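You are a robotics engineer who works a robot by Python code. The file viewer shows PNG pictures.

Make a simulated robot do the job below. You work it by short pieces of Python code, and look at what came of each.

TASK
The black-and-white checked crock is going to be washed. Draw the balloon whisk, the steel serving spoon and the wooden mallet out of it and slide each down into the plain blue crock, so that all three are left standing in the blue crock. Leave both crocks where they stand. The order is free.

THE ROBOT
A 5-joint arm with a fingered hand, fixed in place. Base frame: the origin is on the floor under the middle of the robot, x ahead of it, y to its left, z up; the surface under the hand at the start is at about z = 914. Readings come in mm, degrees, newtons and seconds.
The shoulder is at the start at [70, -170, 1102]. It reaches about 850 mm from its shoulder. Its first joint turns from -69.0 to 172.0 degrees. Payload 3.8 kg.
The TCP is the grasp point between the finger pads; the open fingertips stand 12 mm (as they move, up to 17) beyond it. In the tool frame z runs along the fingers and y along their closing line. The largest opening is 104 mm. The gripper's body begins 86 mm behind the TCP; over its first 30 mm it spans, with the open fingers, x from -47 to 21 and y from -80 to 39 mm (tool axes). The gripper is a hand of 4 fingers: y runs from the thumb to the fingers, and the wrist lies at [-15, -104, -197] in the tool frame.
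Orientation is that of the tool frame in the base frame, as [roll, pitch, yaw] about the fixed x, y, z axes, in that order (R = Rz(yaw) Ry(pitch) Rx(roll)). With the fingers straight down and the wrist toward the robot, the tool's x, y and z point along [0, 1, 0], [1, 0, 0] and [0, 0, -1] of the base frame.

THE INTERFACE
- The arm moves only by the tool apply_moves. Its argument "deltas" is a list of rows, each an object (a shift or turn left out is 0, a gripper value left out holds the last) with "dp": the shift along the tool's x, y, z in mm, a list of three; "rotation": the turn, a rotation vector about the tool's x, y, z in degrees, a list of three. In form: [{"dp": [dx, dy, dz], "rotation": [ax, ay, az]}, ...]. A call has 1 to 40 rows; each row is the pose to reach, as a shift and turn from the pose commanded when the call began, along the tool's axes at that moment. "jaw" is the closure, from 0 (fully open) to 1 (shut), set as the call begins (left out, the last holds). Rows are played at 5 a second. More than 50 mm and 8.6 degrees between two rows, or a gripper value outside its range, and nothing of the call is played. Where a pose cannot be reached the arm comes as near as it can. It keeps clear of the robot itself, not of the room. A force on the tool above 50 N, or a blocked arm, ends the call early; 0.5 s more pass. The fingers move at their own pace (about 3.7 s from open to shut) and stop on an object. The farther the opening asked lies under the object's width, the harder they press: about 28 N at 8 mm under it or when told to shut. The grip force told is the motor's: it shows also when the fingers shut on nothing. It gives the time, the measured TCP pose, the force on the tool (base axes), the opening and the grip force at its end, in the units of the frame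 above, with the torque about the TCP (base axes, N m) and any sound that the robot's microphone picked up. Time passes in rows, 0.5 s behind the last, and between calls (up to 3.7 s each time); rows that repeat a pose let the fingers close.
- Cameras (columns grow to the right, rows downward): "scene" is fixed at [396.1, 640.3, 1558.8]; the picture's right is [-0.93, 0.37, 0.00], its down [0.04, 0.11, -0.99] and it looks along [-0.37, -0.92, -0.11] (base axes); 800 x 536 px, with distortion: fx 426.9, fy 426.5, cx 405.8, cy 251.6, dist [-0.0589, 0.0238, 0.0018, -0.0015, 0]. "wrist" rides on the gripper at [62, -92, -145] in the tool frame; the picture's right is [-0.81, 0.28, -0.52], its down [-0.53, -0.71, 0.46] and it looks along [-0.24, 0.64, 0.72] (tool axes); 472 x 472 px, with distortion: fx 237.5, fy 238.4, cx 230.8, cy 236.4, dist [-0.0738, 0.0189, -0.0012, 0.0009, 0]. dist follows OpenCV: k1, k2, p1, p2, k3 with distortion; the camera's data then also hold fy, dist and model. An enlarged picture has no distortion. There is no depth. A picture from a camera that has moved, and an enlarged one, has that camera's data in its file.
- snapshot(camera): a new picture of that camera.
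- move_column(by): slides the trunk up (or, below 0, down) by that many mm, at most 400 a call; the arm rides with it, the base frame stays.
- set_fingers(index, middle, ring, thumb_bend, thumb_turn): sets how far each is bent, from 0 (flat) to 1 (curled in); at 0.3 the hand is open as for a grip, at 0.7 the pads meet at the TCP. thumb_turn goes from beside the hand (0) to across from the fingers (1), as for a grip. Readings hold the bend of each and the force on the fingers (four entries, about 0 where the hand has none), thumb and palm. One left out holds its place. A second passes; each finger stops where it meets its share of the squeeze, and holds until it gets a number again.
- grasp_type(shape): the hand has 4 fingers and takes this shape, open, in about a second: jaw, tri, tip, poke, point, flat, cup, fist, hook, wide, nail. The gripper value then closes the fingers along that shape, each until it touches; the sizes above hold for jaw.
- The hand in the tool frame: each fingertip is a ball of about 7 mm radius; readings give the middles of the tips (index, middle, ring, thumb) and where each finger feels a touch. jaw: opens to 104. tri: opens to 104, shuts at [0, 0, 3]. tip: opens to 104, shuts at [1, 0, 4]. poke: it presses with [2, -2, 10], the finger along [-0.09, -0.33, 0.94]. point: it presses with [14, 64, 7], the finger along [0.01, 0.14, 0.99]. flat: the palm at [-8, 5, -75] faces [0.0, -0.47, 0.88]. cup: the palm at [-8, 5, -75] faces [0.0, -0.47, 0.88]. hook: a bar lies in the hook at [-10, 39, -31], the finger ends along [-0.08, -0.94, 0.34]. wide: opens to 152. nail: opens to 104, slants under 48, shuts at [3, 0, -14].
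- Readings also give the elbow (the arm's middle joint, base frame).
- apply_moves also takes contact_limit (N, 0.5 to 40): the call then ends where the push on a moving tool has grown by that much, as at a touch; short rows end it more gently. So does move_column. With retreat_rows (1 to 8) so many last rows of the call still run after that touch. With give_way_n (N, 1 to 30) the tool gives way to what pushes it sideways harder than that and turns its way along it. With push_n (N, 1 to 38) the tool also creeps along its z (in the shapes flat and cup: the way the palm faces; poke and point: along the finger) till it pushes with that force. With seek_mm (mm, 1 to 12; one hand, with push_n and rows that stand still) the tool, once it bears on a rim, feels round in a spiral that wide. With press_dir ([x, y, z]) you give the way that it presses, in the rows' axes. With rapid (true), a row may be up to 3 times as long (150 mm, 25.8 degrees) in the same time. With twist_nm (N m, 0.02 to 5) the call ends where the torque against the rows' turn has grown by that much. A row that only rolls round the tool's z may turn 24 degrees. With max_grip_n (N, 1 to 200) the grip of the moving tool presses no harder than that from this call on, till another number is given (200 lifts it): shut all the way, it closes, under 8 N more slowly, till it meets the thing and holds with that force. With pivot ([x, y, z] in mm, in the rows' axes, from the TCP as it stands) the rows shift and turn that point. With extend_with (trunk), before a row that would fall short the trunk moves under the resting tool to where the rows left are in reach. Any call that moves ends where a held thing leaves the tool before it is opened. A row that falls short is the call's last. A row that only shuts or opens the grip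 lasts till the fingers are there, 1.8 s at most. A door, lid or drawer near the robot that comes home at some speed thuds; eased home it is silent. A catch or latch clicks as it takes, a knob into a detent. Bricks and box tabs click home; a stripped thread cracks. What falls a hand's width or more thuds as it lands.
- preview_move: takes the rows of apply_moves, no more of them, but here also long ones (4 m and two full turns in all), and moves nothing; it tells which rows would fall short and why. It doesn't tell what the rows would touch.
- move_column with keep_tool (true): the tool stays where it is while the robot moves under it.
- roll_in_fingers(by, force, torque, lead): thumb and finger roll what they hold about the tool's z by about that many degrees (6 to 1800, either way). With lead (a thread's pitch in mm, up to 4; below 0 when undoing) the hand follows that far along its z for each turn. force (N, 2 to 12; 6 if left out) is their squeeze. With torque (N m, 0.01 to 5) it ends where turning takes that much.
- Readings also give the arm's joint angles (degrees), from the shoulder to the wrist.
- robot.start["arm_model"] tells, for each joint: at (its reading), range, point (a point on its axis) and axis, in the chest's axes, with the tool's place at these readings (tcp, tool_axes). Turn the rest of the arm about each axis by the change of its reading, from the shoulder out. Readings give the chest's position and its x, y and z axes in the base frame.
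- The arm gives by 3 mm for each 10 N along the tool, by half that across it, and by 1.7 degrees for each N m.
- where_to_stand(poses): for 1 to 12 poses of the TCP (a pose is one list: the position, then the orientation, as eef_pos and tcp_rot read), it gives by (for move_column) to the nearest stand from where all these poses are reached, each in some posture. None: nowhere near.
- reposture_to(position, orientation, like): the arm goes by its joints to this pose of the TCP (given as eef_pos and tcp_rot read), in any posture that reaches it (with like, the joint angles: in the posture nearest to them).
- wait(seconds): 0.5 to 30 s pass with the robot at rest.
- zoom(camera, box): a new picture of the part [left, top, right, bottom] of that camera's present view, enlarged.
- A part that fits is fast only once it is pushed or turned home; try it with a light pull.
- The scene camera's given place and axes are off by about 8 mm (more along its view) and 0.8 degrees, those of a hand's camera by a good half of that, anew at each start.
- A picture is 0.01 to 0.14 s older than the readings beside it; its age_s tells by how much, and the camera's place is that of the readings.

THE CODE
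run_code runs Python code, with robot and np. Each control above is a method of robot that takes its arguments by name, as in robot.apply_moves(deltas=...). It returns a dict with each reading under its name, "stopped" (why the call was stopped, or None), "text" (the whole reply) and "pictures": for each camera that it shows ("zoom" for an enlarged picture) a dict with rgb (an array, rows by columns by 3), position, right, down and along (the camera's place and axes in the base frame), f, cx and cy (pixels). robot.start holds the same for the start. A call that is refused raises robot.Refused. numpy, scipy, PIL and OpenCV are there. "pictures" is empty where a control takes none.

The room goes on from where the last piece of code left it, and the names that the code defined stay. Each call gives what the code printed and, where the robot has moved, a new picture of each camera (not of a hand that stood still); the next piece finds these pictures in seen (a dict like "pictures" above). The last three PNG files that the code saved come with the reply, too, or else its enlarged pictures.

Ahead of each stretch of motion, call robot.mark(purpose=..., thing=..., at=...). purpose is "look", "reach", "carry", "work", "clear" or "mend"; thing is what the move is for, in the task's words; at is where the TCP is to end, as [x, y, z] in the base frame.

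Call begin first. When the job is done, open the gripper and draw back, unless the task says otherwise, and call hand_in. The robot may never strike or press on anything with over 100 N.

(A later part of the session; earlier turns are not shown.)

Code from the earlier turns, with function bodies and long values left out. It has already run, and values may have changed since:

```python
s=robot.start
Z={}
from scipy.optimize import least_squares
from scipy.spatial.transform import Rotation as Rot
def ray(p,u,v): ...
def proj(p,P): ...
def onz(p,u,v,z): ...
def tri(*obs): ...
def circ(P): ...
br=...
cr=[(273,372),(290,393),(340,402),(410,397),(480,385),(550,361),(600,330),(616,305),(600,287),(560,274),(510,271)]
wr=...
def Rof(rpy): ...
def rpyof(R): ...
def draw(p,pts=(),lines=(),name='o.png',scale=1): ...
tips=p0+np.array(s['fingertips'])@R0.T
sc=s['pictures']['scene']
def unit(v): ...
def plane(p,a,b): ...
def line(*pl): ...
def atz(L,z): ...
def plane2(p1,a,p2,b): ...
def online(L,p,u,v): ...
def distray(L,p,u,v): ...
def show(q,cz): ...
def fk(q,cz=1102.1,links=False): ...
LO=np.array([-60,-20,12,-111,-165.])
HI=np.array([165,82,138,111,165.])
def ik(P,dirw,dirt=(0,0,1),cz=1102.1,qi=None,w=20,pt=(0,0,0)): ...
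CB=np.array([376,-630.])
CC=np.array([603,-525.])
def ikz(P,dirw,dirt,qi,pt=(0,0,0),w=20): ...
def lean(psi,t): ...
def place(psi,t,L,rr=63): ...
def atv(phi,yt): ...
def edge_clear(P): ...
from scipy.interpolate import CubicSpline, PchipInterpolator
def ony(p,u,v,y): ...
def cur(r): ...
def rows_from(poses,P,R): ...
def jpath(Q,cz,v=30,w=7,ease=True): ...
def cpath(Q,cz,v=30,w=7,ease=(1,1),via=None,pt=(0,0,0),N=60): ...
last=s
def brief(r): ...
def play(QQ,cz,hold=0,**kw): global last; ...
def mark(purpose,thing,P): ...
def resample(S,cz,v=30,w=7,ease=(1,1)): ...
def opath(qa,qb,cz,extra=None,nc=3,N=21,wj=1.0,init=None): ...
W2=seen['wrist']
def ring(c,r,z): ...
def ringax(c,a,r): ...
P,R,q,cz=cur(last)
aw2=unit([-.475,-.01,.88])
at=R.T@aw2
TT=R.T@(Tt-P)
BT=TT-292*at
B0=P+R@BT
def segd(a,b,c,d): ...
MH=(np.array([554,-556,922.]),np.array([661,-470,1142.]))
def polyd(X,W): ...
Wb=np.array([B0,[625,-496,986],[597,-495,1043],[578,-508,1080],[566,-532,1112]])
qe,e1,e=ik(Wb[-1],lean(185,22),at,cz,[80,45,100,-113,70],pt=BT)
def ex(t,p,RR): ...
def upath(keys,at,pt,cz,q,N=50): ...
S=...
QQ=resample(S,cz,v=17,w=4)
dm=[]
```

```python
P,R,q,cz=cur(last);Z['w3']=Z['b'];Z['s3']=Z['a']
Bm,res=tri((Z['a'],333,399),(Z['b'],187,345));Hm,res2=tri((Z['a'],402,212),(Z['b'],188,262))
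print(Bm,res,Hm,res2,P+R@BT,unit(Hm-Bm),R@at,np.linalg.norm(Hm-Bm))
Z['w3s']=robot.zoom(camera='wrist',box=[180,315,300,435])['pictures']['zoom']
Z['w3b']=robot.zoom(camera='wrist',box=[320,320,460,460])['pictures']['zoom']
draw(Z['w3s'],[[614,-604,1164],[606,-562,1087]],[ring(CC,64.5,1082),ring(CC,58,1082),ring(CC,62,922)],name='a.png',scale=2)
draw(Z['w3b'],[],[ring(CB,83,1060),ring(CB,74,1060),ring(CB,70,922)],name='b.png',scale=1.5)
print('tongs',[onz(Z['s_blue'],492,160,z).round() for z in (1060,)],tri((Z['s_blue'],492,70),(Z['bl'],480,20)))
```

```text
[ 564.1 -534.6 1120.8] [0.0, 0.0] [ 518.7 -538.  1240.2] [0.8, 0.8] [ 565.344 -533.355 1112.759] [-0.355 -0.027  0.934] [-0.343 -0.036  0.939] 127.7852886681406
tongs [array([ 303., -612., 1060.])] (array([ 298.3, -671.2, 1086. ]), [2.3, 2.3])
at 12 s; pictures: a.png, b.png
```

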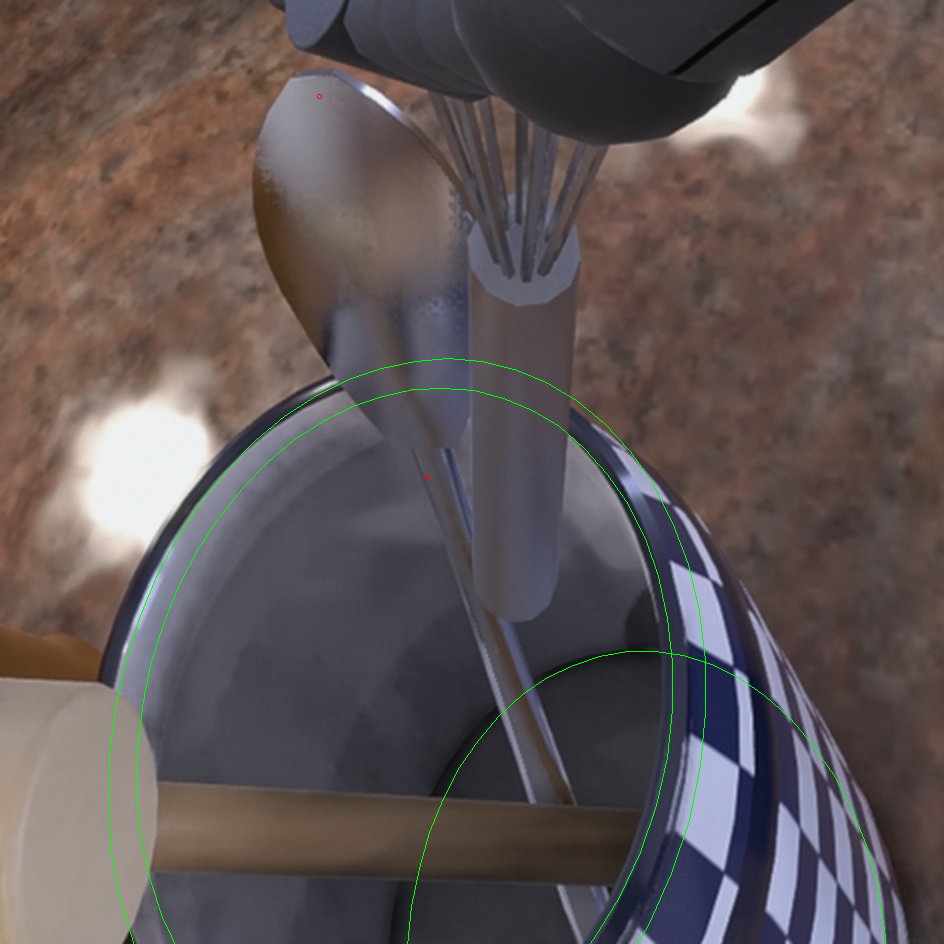

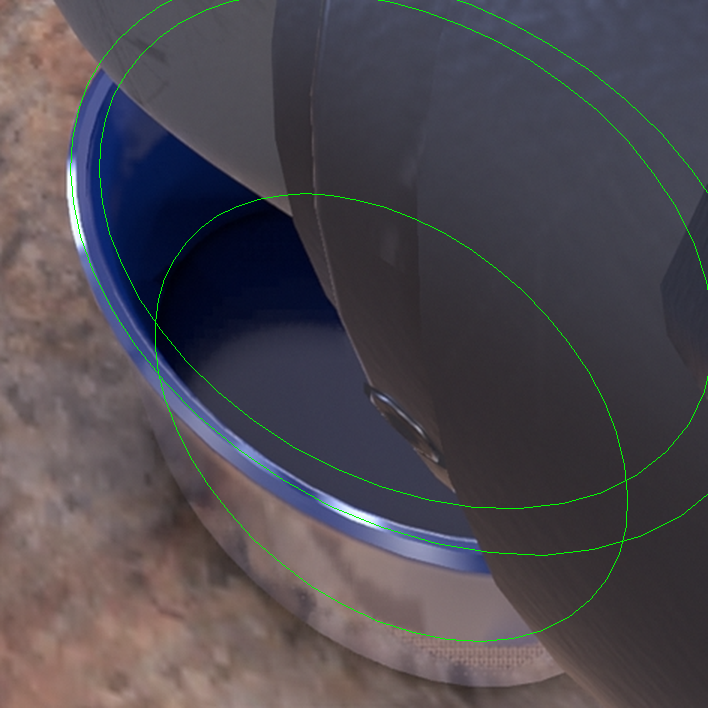

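```python
o1=np.array([(97,68),(72,130),(67,190),(80,260),(130,360),(200,445),(280,510),(370,553),(450,572),(490,573)])/1.5
o2=np.array([(48,343),(150,270),(300,200),(450,162),(600,146),(665,145)])/1.5
for z in (1055,1060,1065,1070):
    X=np.array([onz(Z['w3b'],*u,z) for u in o1]+[onz(Z['bl'],*u,z) for u in o2]);print(z,circ(X))
i1=np.array([(113,85),(90,150),(92,220),(150,345),(220,430),(300,490),(400,530),(475,540)])/1.5
i2=np.array([(70,355),(300,222),(450,182),(600,165)])/1.5
print(circ(np.array([onz(Z['w3b'],*u,1062) for u in i1]+[onz(Z['bl'],*u,1062) for u in i2])))
print('tongs edge',onz(Z['bl'],444,110,1060))
at=R.T@unit(Hm-Bm);BT=R.T@(Bm-P);print(at,BT,np.linalg.norm(BT-TT))
CB=np.array([375,-628.])
for psi in (-115,-105,-95):
    G,a,B=place(psi,16,238,rr=64)
    for c2 in (1000,970,940):
        qq,e1,e=ik(B,a,at,c2,[120,55,50,-100,40],pt=BT)
        print('  ',psi,c2,round(e+e1),show(qq,c2),(fk(qq,c2)[1]@at).round(2))
```

```text
1055 (np.float64(373.9), np.float64(-629.9), np.float64(87.6), array([-1. , -1. , -0.6, -0.2,  0.2,  1.2,  1.9,  0.8, -0.8, -2.2,  1. , -0.6,  1. ,  0.7, -0.2, -0.4]))
1060 (np.float64(376.3), np.float64(-625.6), np.float64(84.3), array([ 0.3, -0.4, -0.5, -0.5, -0.4,  0.7,  1.5,  0.8, -0.5, -1.6,  0.8, -1.1,  0.5,  0.4, -0. , -0.1]))
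1065 (np.float64(378.8), np.float64(-621.3), np.float64(81.1), array([ 1.7,  0.2, -0.4, -0.8, -1. ,  0.1,  1.2,  0.8, -0.1, -1. ,  0.5, -1.6, -0.1,  0.2,  0.1,  0.2]))
1070 (np.float64(381.2), np.float64(-617.1), np.float64(78.0), array([ 3.1,  0.8, -0.4, -1.2, -1.6, -0.5,  0.8,  0.8,  0.3, -0.4,  0.1, -2.1, -0.6, -0.1,  0.2,  0.5]))
(np.float64(377.8), np.float64(-623.0), np.float64(75.4), array([ 1.2,  0.4, -0.1, -1.4,  0.2,  1. ,  0.3, -0.8, -0.2, -1.5, -0.1,  1.2]))
tongs edge [ 310.56  -665.804 1060.   ]
[ 0.592  0.138 -0.794] [-145.252  -33.627  173.251] 283.9863360333999
   -115 1000 2 q [  98.   65.   64. -113.   51.] yaz -102 y [-0.21 -0.97 -0.15] z [ 0.64 -0.01 -0.77] elbow [ 210. -476. 1049.] wrist [ 240. -610. 1299.] [-0.09 -0.28  0.96]
   -115 970 0 q [ 106.   63.   62. -113.   43.] yaz -94 y [-0.08 -0.99 -0.12] z [ 0.68  0.04 -0.73] elbow [ 211. -471. 1042.] wrist [ 214. -612. 1290.] [-0.12 -0.25  0.96]
   -115 940 0 q [ 125.   60.   46. -108.   27.] yaz -76 y [ 0.24 -0.97 -0.08] z [ 0.69  0.23 -0.68] elbow [ 193. -463. 1062.] wrist [ 179. -651. 1275.] [-0.12 -0.25  0.96]
   -105 1000 0 q [  99.   64.   63. -112.   48.] yaz -99 y [-0.16 -0.98 -0.14] z [ 0.63  0.01 -0.78] elbow [ 215. -473. 1053.] wrist [ 246. -613. 1300.] [-0.07 -0.27  0.96]
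   -105 970 0 q [ 114.   61.   52. -109.   35.] yaz -85 y [ 0.09 -0.99 -0.12] z [ 0.66  0.15 -0.74] elbow [ 209. -466. 1064.] wrist [ 215. -640. 1290.] [-0.07 -0.27  0.96]
   -105 940 2 q [ 130.   59.   38. -106.   21.] yaz -69 y [ 0.35 -0.93 -0.05] z [ 0.67  0.29 -0.68] elbow [ 184. -460. 1076.] wrist [ 179. -666. 1273.] [-0.1  -0.24  0.97]
   -95 1000 0 q [ 105.   62.   55. -109.   41.] yaz -91 y [-0.03 -0.99 -0.14] z [ 0.61  0.09 -0.78] elbow [ 219. -468. 1069.] wrist [ 250. -631. 1301.] [-0.02 -0.27  0.96]
   -95 970 1 q [ 125.   59.   37. -104.   22.] yaz -71 y [ 0.32 -0.94 -0.1 ] z [ 0.63  0.29 -0.72] elbow [ 194. -462. 1094.] wrist [ 210. -672. 1286.] [-0.03 -0.26  0.96]
   -95 940 5 q [ 130.   58.   38. -106.   20.] yaz -69 y [ 0.37 -0.93 -0.04] z [ 0.66  0.29 -0.7 ] elbow [ 189. -458. 1077.] wrist [ 189. -662. 1276.] [-0.08 -0.22  0.97]
at 12 s; pictures: none, as the robot has not moved
```

```python
CB=np.array([376,-627.])
G,a,B=place(-100,16,238,rr=64);czp=975
qput,e1,e=ik(B,a,at,czp,[120,55,50,-100,40],pt=BT);print(qput,e,B)
Bo=B+[0,0,cz-czp]
Wb=np.array([Bm,[470,-590,1112],[415,-625,1092],Bo])
S=opath(q,qput,cz,extra=lambda t,p,RR:2*polyd(p+RR@BT,Wb),nc=3,wj=.7)
QQ=resample(S,cz,v=20,w=4)
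for qq in QQ:
    p,RR,pts=fk(qq,cz,1);print((p+RR@BT).round(),(RR@at).round(2),qq.round(),p.round(),pts[2].round())
```

```text
[ 115.031   60.365   48.583 -107.671   32.599] 0.0 [ 371.758 -651.058  922.   ]
[ 558. -538. 1120.] [-0.34 -0.03  0.94] [  92.   45.   90. -113.   62.] [ 493. -548. 1338.] [ 308. -410. 1139.]
[ 545. -546. 1119.] [-0.31 -0.05  0.95] [  94.   46.   87. -113.   60.] [ 487. -560. 1339.] [ 304. -413. 1148.]
[ 525. -558. 1117.] [-0.27 -0.07  0.96] [  97.   47.   82. -113.   56.] [ 477. -576. 1340.] [ 297. -417. 1160.]
[ 505. -570. 1116.] [-0.23 -0.09  0.97] [ 100.   48.   78. -113.   52.] [ 465. -591. 1340.] [ 289. -422. 1170.]
[ 486. -581. 1113.] [-0.2  -0.11  0.97] [ 103.   49.   74. -113.   49.] [ 454. -606. 1338.] [ 280. -426. 1179.]
[ 467. -592. 1110.] [-0.17 -0.12  0.98] [ 105.   50.   71. -113.   46.] [ 442. -621. 1335.] [ 271. -431. 1187.]
[ 450. -603. 1105.] [-0.14 -0.14  0.98] [ 107.   52.   67. -112.   43.] [ 430. -636. 1331.] [ 262. -436. 1193.]
[ 435. -612. 1100.] [-0.12 -0.16  0.98] [ 109.   53.   63. -112.   40.] [ 419. -650. 1324.] [ 252. -441. 1197.]
[ 420. -621. 1092.] [-0.11 -0.18  0.98] [ 111.   55.   60. -111.   38.] [ 409. -664. 1316.] [ 243. -446. 1201.]
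[ 407. -630. 1083.] [-0.09 -0.21  0.97] [ 113.   56.   57. -110.   37.] [ 400. -677. 1307.] [ 234. -451. 1202.]
[ 395. -637. 1073.] [-0.08 -0.23  0.97] [ 114.   57.   54. -109.   35.] [ 391. -690. 1295.] [ 225. -455. 1203.]
[ 384. -644. 1062.] [-0.06 -0.25  0.97] [ 115.   59.   51. -109.   34.] [ 382. -702. 1283.] [ 217. -460. 1202.]
[ 376. -649. 1053.] [-0.05 -0.26  0.96] [ 115.   60.   49. -108.   33.] [ 377. -710. 1274.] [ 212. -463. 1201.]
[ 372. -651. 1049.] [-0.05 -0.27  0.96] [ 115.   60.   49. -108.   33.] [ 374. -713. 1269.] [ 209. -465. 1200.]
at 12 s; pictures: none, as the robot has not moved
```

```python
mark('carry','balloon whisk',fk(qput,czp)[0])
play(QQ,cz)
P,R,q,cz=cur(last)
Z['a']=robot.zoom(camera='scene',box=[160,290,360,440])['pictures']['zoom']
Z['b']=robot.zoom(camera='wrist',box=[150,250,370,470])['pictures']['zoom']
draw(Z['a'],[P+R@BT],[ring(CB,75,1060)],name='a.png')
draw(Z['b'],[P+R@BT],[ring(CB,75,1060),ring(CB,70,922)],name='b.png',scale=1.6)
```

```text
{'time': 15.1, 'stopped': None, 'eef_pos': [374.7, -713.0, 1267.5], 'tcp_rot': [-169.8, -40.9, 0.7], 'wrist_force': [-0.6, 0.0, -0.9], 'ft_torque': [-0.02, -0.01, 0.0], 'opening': 24.7, 'grip_force': 13.8, 'bend': [0.64, 0.62, 0.63, 0.58, 1.0], 'finger forces': [3.4, 4.9, 4.6, 0.0, 12.2, 0.0], 'fingertips': [[6.3, 14.5, 4.5], [-11.0, 17.9, 3.5], [-27.8, 16.3, 0.0], [0.2, -21.7, 1.7]], 'joint angles': [114.9, 60.4, 0.0, 48.9, 0.0, -108.1, 32.8], 'chest position': [-0.1, -0.3, 1102.1]}
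  > touch: [[6.8, 20.9, -21.3], [-10.9, 13.5, 1.9], [-25.6, 13.7, -0.2], [-2.4, -16.5, 0.1]]
  > joints allow a turn about the tool's z of: [0.0, 0.0]
err [ 0.8  0.4 -1.4] [ 0.2 -0.1  0.4] model [ 1.7 -0.6 -1.3] [ 0.1 -0.1  0.1]
at 15 s; pictures: scene, wrist, a.png, b.png
```

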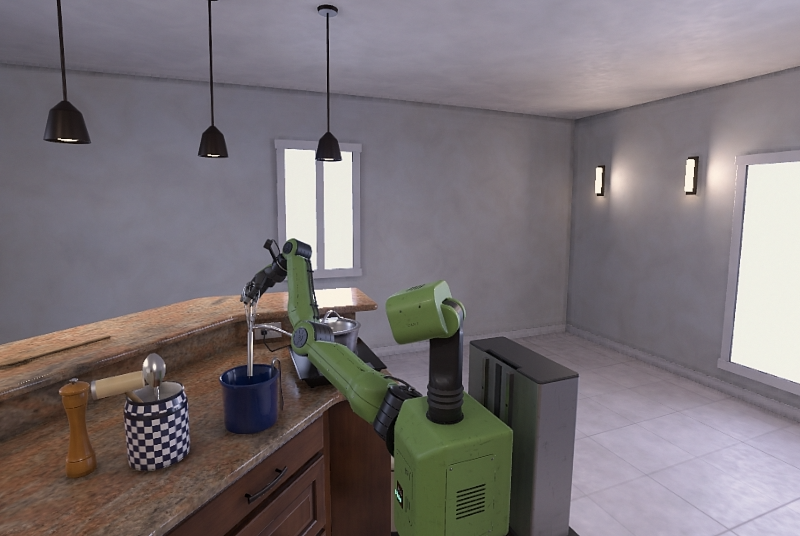

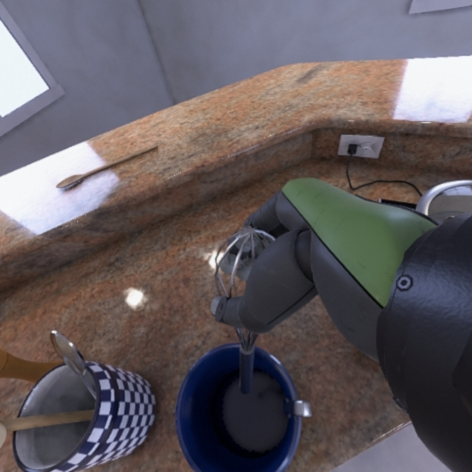

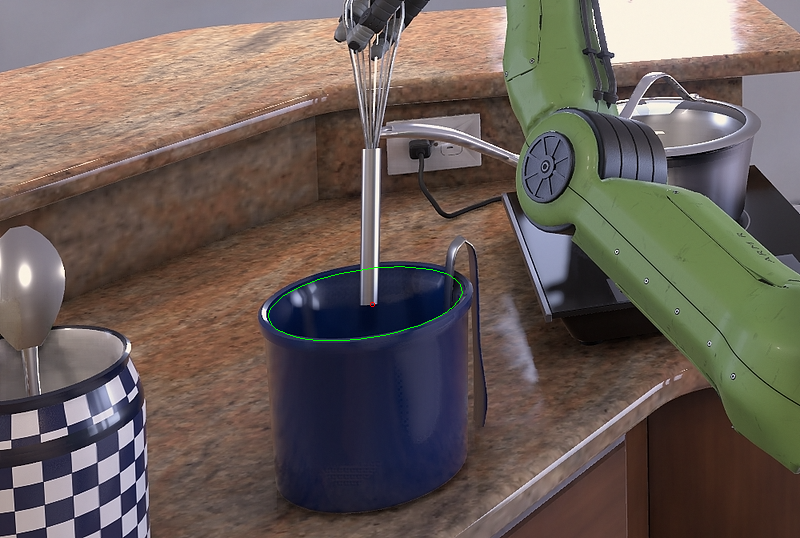

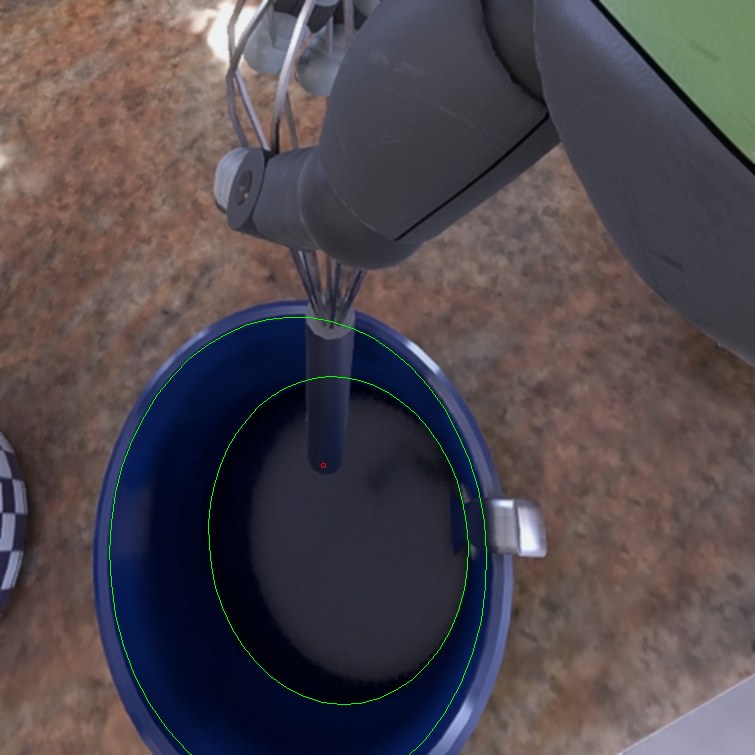

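```python
Z['w4']=robot.zoom(camera='wrist',box=[0,312,160,472])['pictures']['zoom']
print('tongs',tri((Z['a'],462,238),(Z['b'],530/1.6,528/1.6)))
last=robot.move_column(by=-110);brief(last)
last=robot.move_column(by=-22,contact_limit=1.5);brief(last)
P,R,q,cz=cur(last);print(P+R@BT)
Z['b']=robot.zoom(camera='wrist',box=[150,210,390,450])['pictures']['zoom']
draw(Z['w4'],name='a.png',scale=2)
draw(Z['b'],[P+R@BT],[ring(CB,75,1060)],name='b.png',scale=1.6)
```

```text
tongs (array([ 294.8, -659.2, 1092.3]), [2.2, 2.2])
{'time': 16.9, 'stopped': None, 'eef_pos': [372.7, -712.3, 1159.6], 'tcp_rot': [-170.0, -41.1, 0.8], 'wrist_force': [-0.5, -1.0, -1.0], 'ft_torque': [0.0, -0.03, 0.03], 'opening': 24.8, 'grip_force': 14.4, 'bend': [0.64, 0.62, 0.63, 0.58, 1.0], 'finger forces': [3.3, 4.7, 4.3, 0.0, 12.0, 0.1], 'fingertips': [[6.3, 14.5, 4.5], [-11.0, 17.9, 3.5], [-27.8, 16.3, 0.0], [0.2, -21.7, 1.7]], 'joint angles': [114.9, 60.3, 0.0, 49.0, 0.0, -108.1, 32.9], 'chest position': [-1.5, -0.3, 991.9]}
  > touch: [[7.5, 21.3, -21.0], [-11.2, 13.1, 2.4], [-24.1, 12.8, 0.7], [-1.3, -16.6, -1.0]]
{'time': 18.7, 'stopped': 'the force on the tool changed by as much as was asked; the commanded pose is now the measured one', 'eef_pos': [374.7, -711.4, 1144.5], 'tcp_rot': [-170.1, -41.0, 0.8], 'wrist_force': [-0.7, -0.6, -0.9], 'ft_torque': [-0.01, 0.02, -0.03], 'opening': 19.1, 'grip_force': 13.9, 'bend': [0.7, 0.69, 0.67, 0.65, 1.0], 'finger forces': [0.0, 0.0, 0.0, 0.1, 0.0, 0.0], 'fingertips': [[6.4, 10.1, 2.7], [-9.6, 11.0, 0.2], [-26.9, 13.3, -1.0], [-0.1, -5.1, -2.0]], 'joint angles': [114.8, 60.3, 0.0, 48.9, 0.0, -108.0, 32.9], 'chest position': [0.4, 0.5, 976.9]}
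  > stopped: the force on the tool changed by as much as was asked; the commanded pose is now the measured one
[ 372.377 -648.513  924.762]
at 19 s; pictures: scene, wrist, a.png, b.png
```

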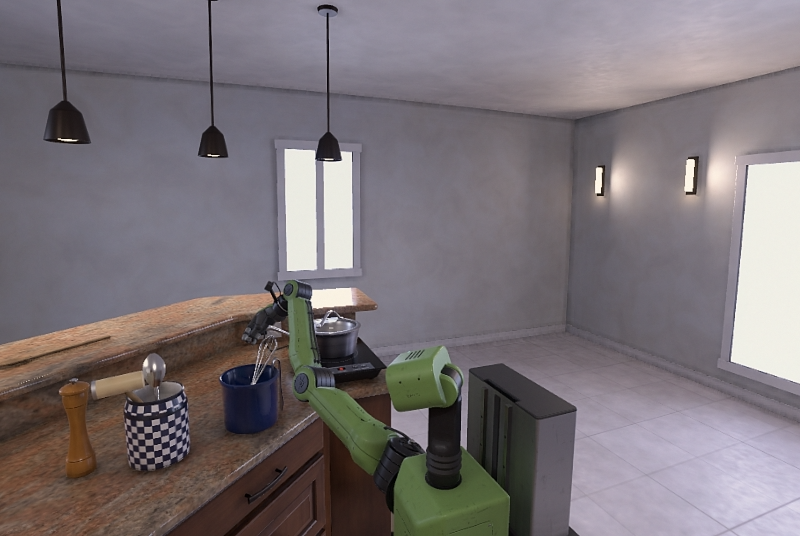

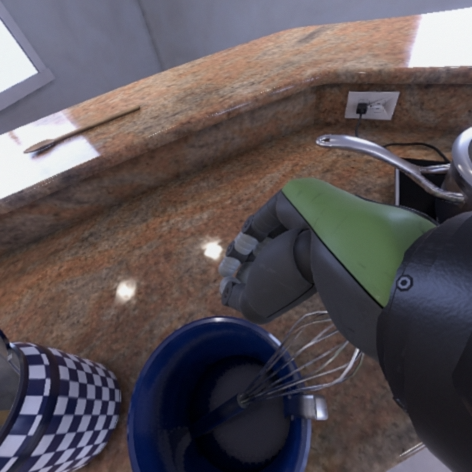

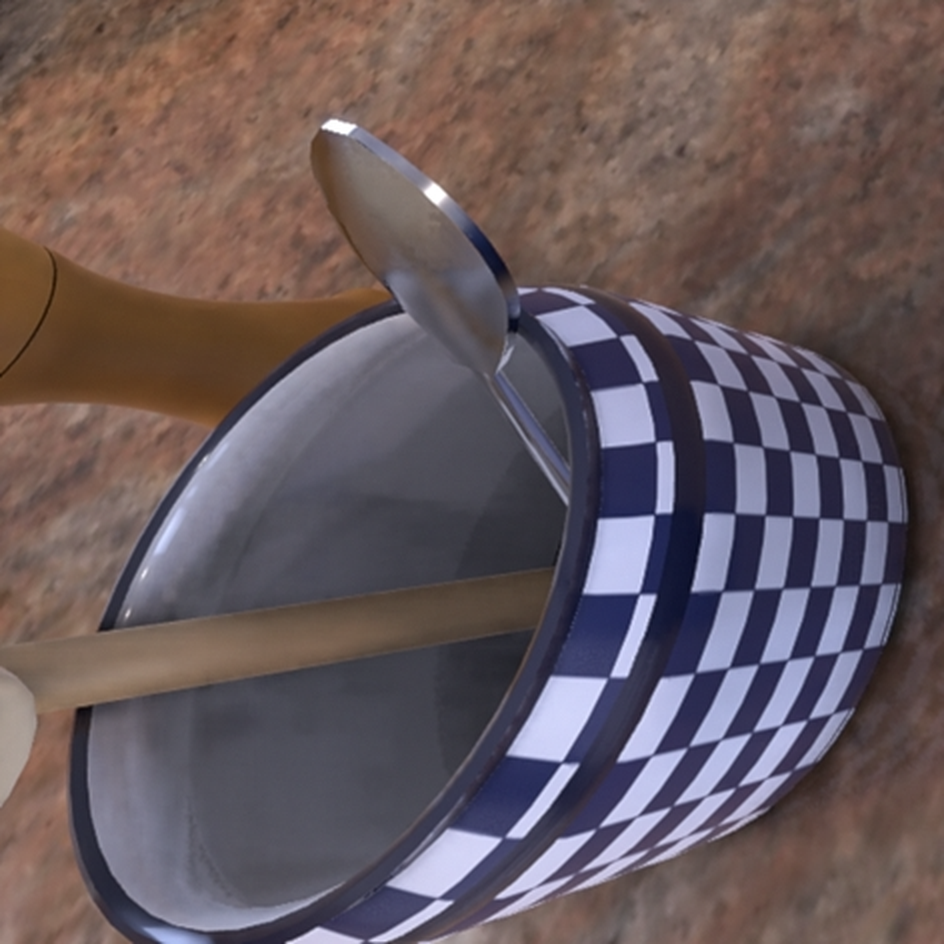

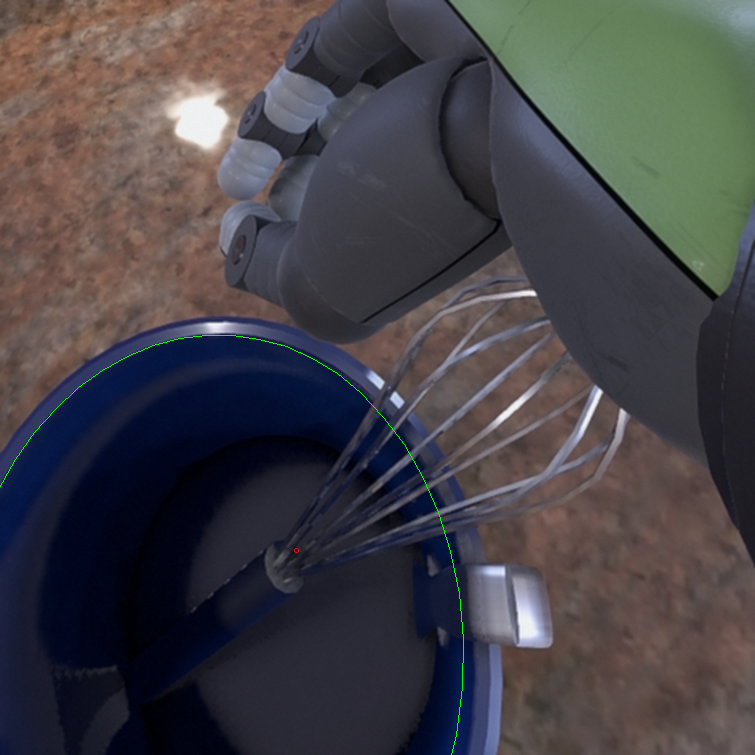

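```python
Z['a']=robot.zoom(camera='scene',box=[190,310,340,440])['pictures']['zoom']
Z['b']=robot.zoom(camera='wrist',box=[160,272,380,472])['pictures']['zoom']
draw(Z['b'],name='b.png',scale=2);draw(Z['a'],[[294.8,-659.2,1092.3]],name='a.png')
print('spoon top',tri((Z['s_ut'],437,112),(Z['w0'],422,270),(Z['w2'],123,86),(Z['w3s'],157,36),(Z['w4'],169,63)))
print('spoon neck',tri((Z['s_ut'],454,308),(Z['w0'],285,254),(Z['w3s'],215,225),(Z['w4'],246,186)))
Ls=line(plane(Z['s_wh'],(289,368),(297,472)),plane(Z['w1'],(347,268),(110,249)),plane(Z['w3s'],(216,226),(294,450)),plane(Z['w4'],(246,186),(285,243)))
print('spoon',Ls[1],[atz(Ls,z) for z in (926,1000,1082,1160)])
Lm=line(plane(Z['s_ma'],(552,305),(630,380)),plane(Z['w2'],(118,306),(228,296)),plane(Z['w3s'],(80,413),(310,424)),plane(Z['w4'],(20,339),(270,300)))
print('mallet handle',Lm[1],[atz(Lm,z) for z in (926,1000,1082,1140)])
n=unit(np.cross(Ls[1],Lm[1]));print(n,n@(Lm[0]-Ls[0]))
```

```text
spoon top (array([ 616.7, -611.1, 1160.4]), [2.3, 3.3, 1.3, 2.6, 1.8])
spoon neck (array([ 607.5, -570.2, 1080.1]), [3.3, 2.1, 2.9, 4.3])
spoon [ 0.092 -0.411  0.907] [array([ 593.5, -502.7,  926. ]), array([ 601. , -536.2, 1000. ]), array([ 609.4, -573.4, 1082. ]), array([ 617.3, -608.7, 1160. ])]
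mallet handle [0.432 0.311 0.847] [array([ 555.9, -549.9,  926. ]), array([ 593.7, -522.7, 1000. ]), array([ 635.5, -492.6, 1082. ]), array([ 665.1, -471.3, 1140. ])]
[-0.859  0.428  0.281] 12.049797097825964
at 19 s; pictures: b.png, a.png
```

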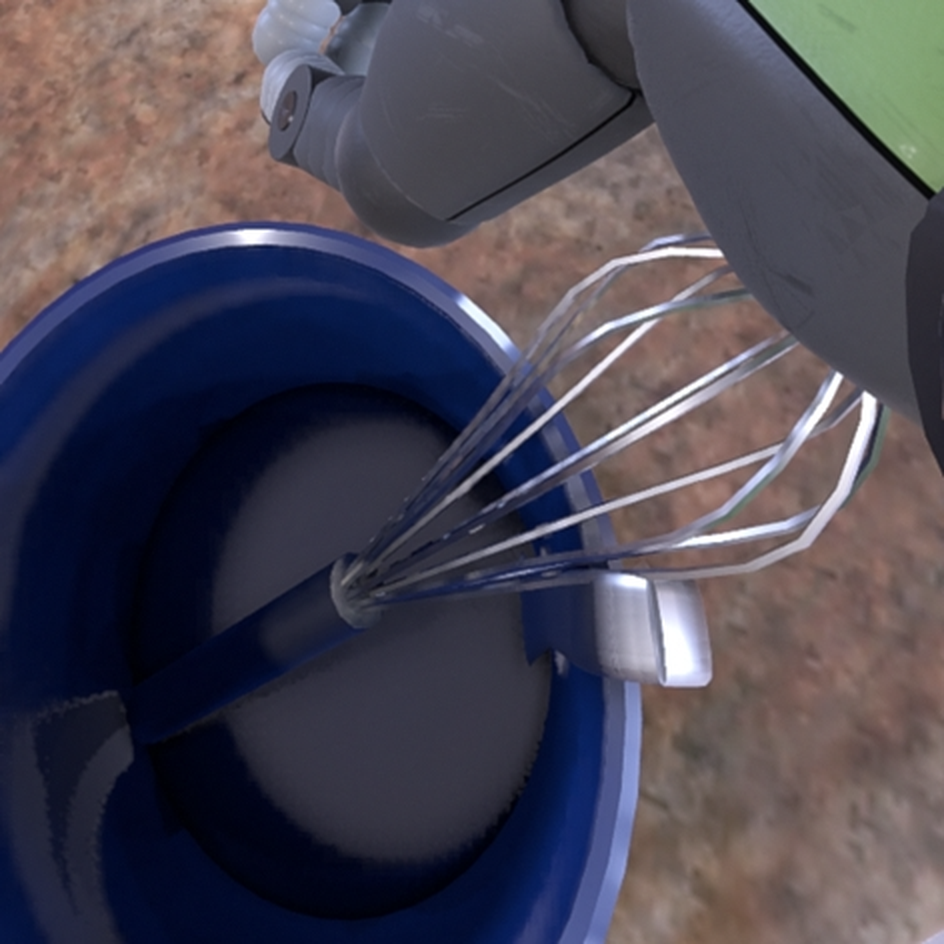

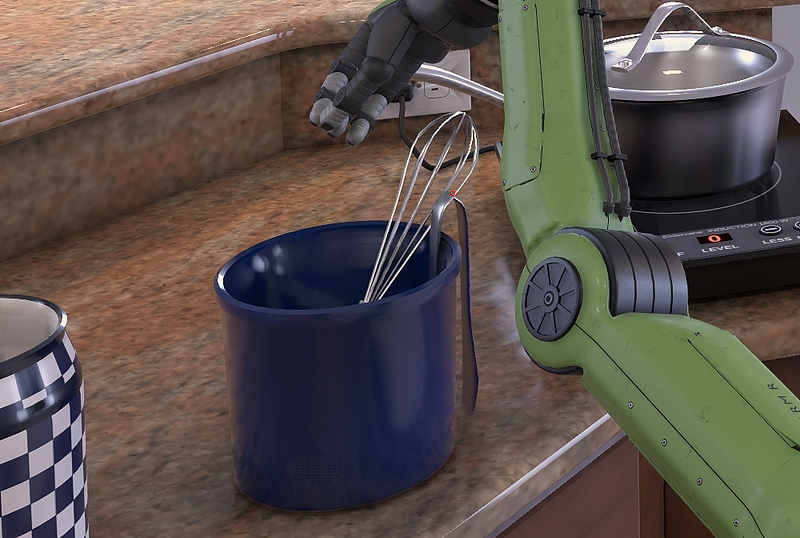

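```python
WH,res=tri((Z['a'],368,303),(Z['b'],178,295));WB=onz(Z['b'],68,358,931);print(WH,res,WB,np.linalg.norm(WH-WB))
Lw=line(plane(Z['a'],(463,114),(368,303)),plane(Z['b'],(68,358),(395,172)))
print(Lw[1],np.degrees(np.arccos(Lw[1][2])),np.degrees(np.arctan2(Lw[1][1],Lw[1][0])),[atz(Lw,z) for z in (931,1030,1060)],online(Lw,Z['a'],463,114))
print('mallet end',tri((Z['s_ut'],380,270),(Z['w0'],226,183),(Z['w2'],94,303),(Z['w3'],78,407)))
Lh=line(plane(Z['s_ma'],(280,288),(670,211)),plane(Z['w0'],(226,183),(237,100)),plane(Z['w3'],(0,401),(75,407)),plane(Z['w2m'],(125,268),(325,227)))
print(Lh[1],online(Lh,Z['s_ma'],272,290),online(Lh,Z['s_ma'],674,210))
print('mill',tri((Z['s_ma'],112,211),(Z['w2m'],88,127)))
MC=np.array([665,-468,1141.]);hx=unit([1,.04,-.06]);um=unit([.425,.32,.847])
def grasp_m(cz,yaz,qi=[70,35,60,-95,40]):
    def f(q):
        p,R=fk(q,cz);return np.r_[p+R@[-5,0,-8]-MC,np.degrees(np.arctan2(R[1,1],R[0,1]))-yaz]
    out=[]
    return f
for c2 in (1100,1160,1220,1280,1340):
  for th in (0,15,30,45):
    for yaz in (-65,-80):
        def f(q):
            p,R=fk(q,c2);return np.r_[p+R@[-5,0,-8]-MC,np.degrees(np.arctan2(R[1,1],R[0,1]))-yaz,np.degrees(np.arcsin(R[:,2]@hx))-th]
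        r=least_squares(f,[70,35,60,-95,40],bounds=(LO,HI));R_=fk(r.x,c2)[1]
        if np.linalg.norm(r.fun)<3: print(c2,th,show(r.x,c2),(R_.T@um).round(2))
```

```text
[ 356.1 -640.1 1024.4] [1.6, 1.6] [ 420.289 -580.938  931.   ] 127.84326202733914
[-0.506 -0.45   0.736] 42.63635058905339 -138.32469173679843 [array([ 423.4, -577.7,  931. ]), array([ 355.3, -638.3, 1030. ]), array([ 334.6, -656.7, 1060. ])] [ 281.  -704.4 1138. ]
mallet end (array([ 616.9, -473.3, 1140.9]), [1.4, 4.5, 2.9, 6.5])
[-0.993 -0.119  0.01 ] [ 715.  -462.6 1138.3] [ 615.4 -474.5 1139.3]
mill (array([ 767.2, -516.2, 1147.4]), [2.4, 2.4])
1100 30 q [  80.   30.   66. -100.   47.] yaz -65 y [ 0.42 -0.91  0.04] z [ 0.44  0.17 -0.88] elbow [ 365. -339. 1077.] wrist [ 529. -409. 1299.] [ 0.86 -0.08 -0.51]
1100 30 q [  95.   29.   39. -104.   66.] yaz -80 y [ 0.16 -0.9  -0.4 ] z [ 0.44  0.42 -0.79] elbow [ 362. -336. 1156.] wrist [ 557. -453. 1328.] [ 0.75 -0.56 -0.35]
1100 45 q [ 62.  33.  89. -86.  50.] yaz -65 y [ 0.38 -0.82  0.42] z [ 0.67 -0.07 -0.74] elbow [ 335. -356.  995.] wrist [ 492. -375. 1232.] [ 0.9   0.25 -0.37]
1100 45 q [  74.   31.   75. -100.   70.] yaz -80 y [ 0.17 -0.98 -0.05] z [ 0.66  0.16 -0.74] elbow [ 358. -344. 1047.] wrist [ 515. -396. 1279.] [ 0.91 -0.29 -0.29]
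1160 15 q [  89.   29.   39. -101.   45.] yaz -65 y [ 0.41 -0.87 -0.27] z [ 0.19  0.37 -0.91] elbow [ 367. -335. 1185.] wrist [ 578. -450. 1338.] [ 0.75 -0.34 -0.57]
1160 30 q [ 67.  31.  76. -97.  49.] yaz -65 y [ 0.42 -0.9   0.13] z [ 0.44  0.07 -0.89] elbow [ 350. -344. 1075.] wrist [ 529. -393. 1292.] [ 0.84  0.   -0.54]
1160 30 q [  78.   30.   60. -105.   65.] yaz -80 y [ 0.17 -0.96 -0.23] z [ 0.44  0.28 -0.85] elbow [ 364. -338. 1128.] wrist [ 555. -422. 1322.] [ 0.79 -0.43 -0.45]
1160 45 q [ 52.  35.  93. -81.  55.] yaz -65 y [ 0.38 -0.81  0.44] z [ 0.67 -0.09 -0.74] elbow [ 308. -364. 1013.] wrist [ 492. -372. 1230.] [ 0.89  0.27 -0.37]
1160 45 q [ 62.  32.  83. -95.  72.] yaz -80 y [ 0.17 -0.98  0.04] z [ 0.66  0.09 -0.75] elbow [ 337. -351. 1051.] wrist [ 514. -383. 1271.] [ 0.92 -0.21 -0.32]
1220 15 q [  74.   29.   57. -101.   45.] yaz -65 y [ 0.42 -0.9  -0.14] z [ 0.19  0.24 -0.95] elbow [ 363. -335. 1165.] wrist [ 576. -423. 1333.] [ 0.73 -0.23 -0.65]
1220 15 q [ 92.  29.  23. -97.  59.] yaz -80 y [ 0.16 -0.87 -0.47] z [ 0.2   0.49 -0.85] elbow [ 364. -336. 1259.] wrist [ 600. -471. 1347.] [ 0.64 -0.61 -0.47]
1220 30 q [ 57.  32.  82. -92.  52.] yaz -65 y [ 0.42 -0.89  0.18] z [ 0.45  0.03 -0.89] elbow [ 329. -347. 1088.] wrist [ 529. -384. 1287.] [ 0.83  0.05 -0.56]
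1220 30 q [  66.   30.   69. -101.   67.] yaz -80 y [ 0.17 -0.98 -0.14] z [ 0.44  0.2  -0.87] elbow [ 350. -340. 1129.] wrist [ 555. -405. 1316.] [ 0.8  -0.36 -0.49]
1220 45 q [ 43.  36.  94. -75.  60.] yaz -65 y [ 0.38 -0.82  0.43] z [ 0.67 -0.08 -0.74] elbow [ 280. -368. 1041.] wrist [ 492. -374. 1231.] [ 0.89  0.26 -0.37]
1220 45 q [ 52.  33.  87. -90.  76.] yaz -80 y [ 0.17 -0.98  0.08] z [ 0.66  0.06 -0.75] elbow [ 312. -355. 1068.] wrist [ 514. -378. 1268.] [ 0.93 -0.17 -0.33]
1280 15 q [ 63.  29.  64. -97.  48.] yaz -65 y [ 0.42 -0.9  -0.07] z [ 0.19  0.17 -0.97] elbow [ 348. -335. 1174.] wrist [ 575. -410. 1329.] [ 0.71 -0.17 -0.68]
1280 15 q [  75.   29.   43. -100.   60.] yaz -80 y [ 0.16 -0.93 -0.34] z [ 0.19  0.37 -0.91] elbow [ 365. -333. 1231.] wrist [ 602. -441. 1346.] [ 0.64 -0.51 -0.57]
1280 30 q [ 49.  32.  83. -86.  56.] yaz -65 y [ 0.41 -0.89  0.2 ] z [ 0.45  0.01 -0.89] elbow [ 306. -349. 1112.] wrist [ 529. -381. 1285.] [ 0.82  0.06 -0.56]
1280 30 q [ 57.  30.  73. -96.  70.] yaz -80 y [ 0.17 -0.98 -0.09] z [ 0.44  0.15 -0.88] elbow [ 331. -341. 1144.] wrist [ 554. -396. 1312.] [ 0.8  -0.31 -0.51]
1280 45 q [ 36.  36.  93. -69.  66.] yaz -65 y [ 0.39 -0.83  0.4 ] z [ 0.67 -0.05 -0.74] elbow [ 255. -370. 1076.] wrist [ 492. -378. 1235.] [ 0.9   0.24 -0.36]
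1280 45 q [ 44.  33.  88. -84.  80.] yaz -80 y [ 0.17 -0.98  0.08] z [ 0.66  0.05 -0.75] elbow [ 288. -356. 1096.] wrist [ 514. -378. 1267.] [ 0.93 -0.17 -0.33]
1340 0 q [ 80.  28.  22. -87.  41.] yaz -64 y [ 0.4  -0.84 -0.37] z [-0.05  0.39 -0.92] elbow [ 370. -329. 1318.] wrist [ 622. -458. 1353.] [ 0.61 -0.41 -0.68]
1340 15 q [ 55.  29.  66. -91.  50.] yaz -65 y [ 0.42 -0.91 -0.04] z [ 0.2   0.13 -0.97] elbow [ 331. -333. 1196.] wrist [ 575. -403. 1327.] [ 0.7  -0.14 -0.7 ]
1340 15 q [ 65.  28.  50. -96.  63.] yaz -80 y [ 0.17 -0.95 -0.27] z [ 0.19  0.3  -0.93] elbow [ 354. -330. 1242.] wrist [ 602. -427. 1344.] [ 0.64 -0.46 -0.61]
1340 30 q [ 42.  32.  82. -79.  59.] yaz -65 y [ 0.41 -0.89  0.19] z [ 0.45  0.01 -0.89] elbow [ 284. -347. 1144.] wrist [ 529. -382. 1286.] [ 0.82  0.06 -0.56]
1340 30 q [ 49.  30.  74. -90.  73.] yaz -80 y [ 0.17 -0.98 -0.06] z [ 0.44  0.14 -0.89] elbow [ 312. -339. 1171.] wrist [ 554. -392. 1311.] [ 0.8  -0.3  -0.52]
1340 45 q [ 30.  36.  90. -62.  70.] yaz -65 y [ 0.39 -0.85  0.36] z [ 0.66 -0.01 -0.75] elbow [ 235. -367. 1117.] wrist [ 492. -384. 1240.] [ 0.91  0.2  -0.35]
1340 45 q [ 37.  33.  86. -77.  84.] yaz -80 y [ 0.17 -0.98  0.06] z [ 0.66  0.07 -0.75] elbow [ 266. -354. 1131.] wrist [ 514. -380. 1269.] [ 0.93 -0.19 -0.33]
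at 19 s; pictures: none, as the robot has not moved
```

```python
W0=s['pictures']['wrist']
def full(z): 
    d=dict(W0);d.update({k:z[k] for k in ('position','right','down','along')});return d
WG,W3,W4,W5=full(Z['bl']),full(Z['w3']),full(Z['w4']),seen['wrist']
def isscene(p): return np.linalg.norm(p['position']-sc['position'])<30
def fix(p,x=None):
    x=CAL if x is None else x
    if p.get('fixed'): return p
    y=x[:6] if isscene(p) else x[6:12]
    M=np.c_[p['right'],p['down'],p['along']];M2=M@Rot.from_rotvec(y[3:],degrees=True).as_matrix()
    d=dict(p);d.update(position=p['position']+M@y[:3],right=M2[:,0],down=M2[:,1],along=M2[:,2],fixed=True);return d
F=[[(Z['s_ut'],437,112),(Z['w0'],422,270),(Z['w2'],123,86),(Z['w3s'],157,37),(Z['w4'],169,63)],
 [(Z['s_ut'],380,270),(Z['w0'],226,183),(Z['w2m'],327,228)],
 [(Z['s_ut'],639,88),(Z['w0'],327,450)],
 [(Z['s_ma'],112,209),(Z['w2m'],88,127),(WG,77,321),(W3,130,369)],
 [(Z['s_ut'],186,18),(W2,202,200),(WG,188,176),(W3,224,211),(W4,157,148),(W5,139,108)],
 [(sc,279,281),(W2,326,75),(WG,317,66),(W3,377,92),(W4,409,13)],
 [(W2,96,234),(WG,80,231),(W3,115,203),(W4,61,113),(W5,54,77)],
 [(Z['a'],368,303),(Z['b'],178,295)],
 [(Z['s_blue'],492,70),(Z['b'],333,315),(W4,304,409)]]
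X0=np.array([tri(*f)[0] for f in F])
def res(x):
    r=[x[:3]/5,x[3:6]/.5,x[6:9]/3,x[9:12]/.3]
    for f,X in zip(F,x[12:].reshape(-1,3)):
        for p,u,v in f: r.append((proj(fix(p,x),X)[0]-[u,v])/(1.0 if 'dist' in p else 2.))
    r.append((proj(fix(Z['s_tips'],x),tips[[0,3]])-[[172,405],[628,358]]).ravel()/5)
    return np.concatenate(r)
r=least_squares(res,np.r_[np.zeros(12),X0.ravel()],loss='soft_l1');CAL=r.x[:12];print(CAL,np.abs(r.fun).max(),r.fun.std());print(r.x[12:].reshape(-1,3).round(1))
ZF={k:fix(v) for k,v in Z.items()}
Ls=line(plane(ZF['s_wh'],(289,368),(297,472)),plane(ZF['w1'],(347,268),(110,249)),plane(ZF['w3s'],(216,226),(294,450)),plane(ZF['w4'],(246,186),(285,243)))
print('spoon',Ls[1],[atz(Ls,z) for z in (926,1000,1082,1160)])
Lm=line(plane(ZF['s_ma'],(552,305),(630,380)),plane(ZF['w2'],(118,306),(228,296)),plane(ZF['w3s'],(80,413),(310,424)),plane(ZF['w4'],(20,339),(270,300)))
print('mallet handle',Lm[1],[atz(Lm,z) for z in (926,1000,1082,1140)])
n=unit(np.cross(Ls[1],Lm[1]));print(n,n@(Lm[0]-Ls[0]))
Lh=line(plane(ZF['s_ma'],(280,288),(670,211)),plane(ZF['w0'],(226,183),(237,100)),plane(ZF['w3'],(0,401),(75,407)),plane(ZF['w2m'],(125,268),(325,227)))
print(Lh[1],online(Lh,ZF['s_ma'],272,290),online(Lh,ZF['s_ma'],674,210))
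for z in (1075,1080,1085):
    print('chk rim',z,circ(np.array([onz(ZF['s_ut'],u,v,z) for u,v in cr]))[:3],circ(np.array([onz(ZF['w0'],u,v,z) for u,v in wr]))[:3])
for z in (1055,1060,1065):
    X=np.array([onz(ZF['w3b'],*u,z) for u in o1]+[onz(ZF['bl'],*u,z) for u in o2]);print(z,circ(X)[:3],circ(np.array([onz(ZF['s_blue'],u,v,z) for u,v in br]))[:3])
```

```text
[ 2.581 -2.782 -5.529  0.227 -0.055 -0.678 -0.229 -2.143 -2.05  -0.064  0.209 -0.169] 20.800983738127655 2.36218993093317
[[  616.2  -612.8  1160. ]
 [  614.4  -470.3  1141.1]
 [  520.7  -513.7  1193. ]
 [  768.7  -519.7  1144.5]
 [  843.5 -1142.3  1069.4]
 [   39.6 -3318.8   865.9]
 [ 2614.2 -2055.9   898.4]
 [  353.3  -640.7  1024.9]
 [  293.1  -658.   1094.5]]
spoon [ 0.099 -0.412  0.906] [array([ 591.2, -503. ,  926. ]), array([ 599.2, -536.6, 1000. ]), array([ 608.2, -573.9, 1082. ]), array([ 616.7, -609.3, 1160. ])]
mallet handle [0.44  0.311 0.842] [array([ 553.7, -550.3,  926. ]), array([ 592.4, -522.9, 1000. ]), array([ 635.3, -492.7, 1082. ]), array([ 665.6, -471.2, 1140. ])]
[-0.856  0.43   0.288] 11.718790227229281
[-0.993 -0.114  0.023] [ 714.5 -464.8 1134.5] [ 614.  -476.3 1136.8]
chk rim 1075 (np.float64(606.6), np.float64(-557.4), np.float64(66.3)) (np.float64(604.8), np.float64(-530.4), np.float64(66.2))
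chk rim 1080 (np.float64(604.4), np.float64(-545.0), np.float64(65.6)) (np.float64(603.8), np.float64(-526.8), np.float64(65.4))
chk rim 1085 (np.float64(602.3), np.float64(-532.7), np.float64(64.9)) (np.float64(602.8), np.float64(-523.2), np.float64(64.5))
1055 (np.float64(369.5), np.float64(-631.9), np.float64(89.3)) (np.float64(372.1), np.float64(-646.7), np.float64(84.9))
1060 (np.float64(372.0), np.float64(-627.6), np.float64(86.0)) (np.float64(372.4), np.float64(-633.9), np.float64(84.1))
1065 (np.float64(374.5), np.float64(-623.4), np.float64(82.8)) (np.float64(372.6), np.float64(-621.2), np.float64(83.2))
at 19 s; pictures: none, as the robot has not moved
```

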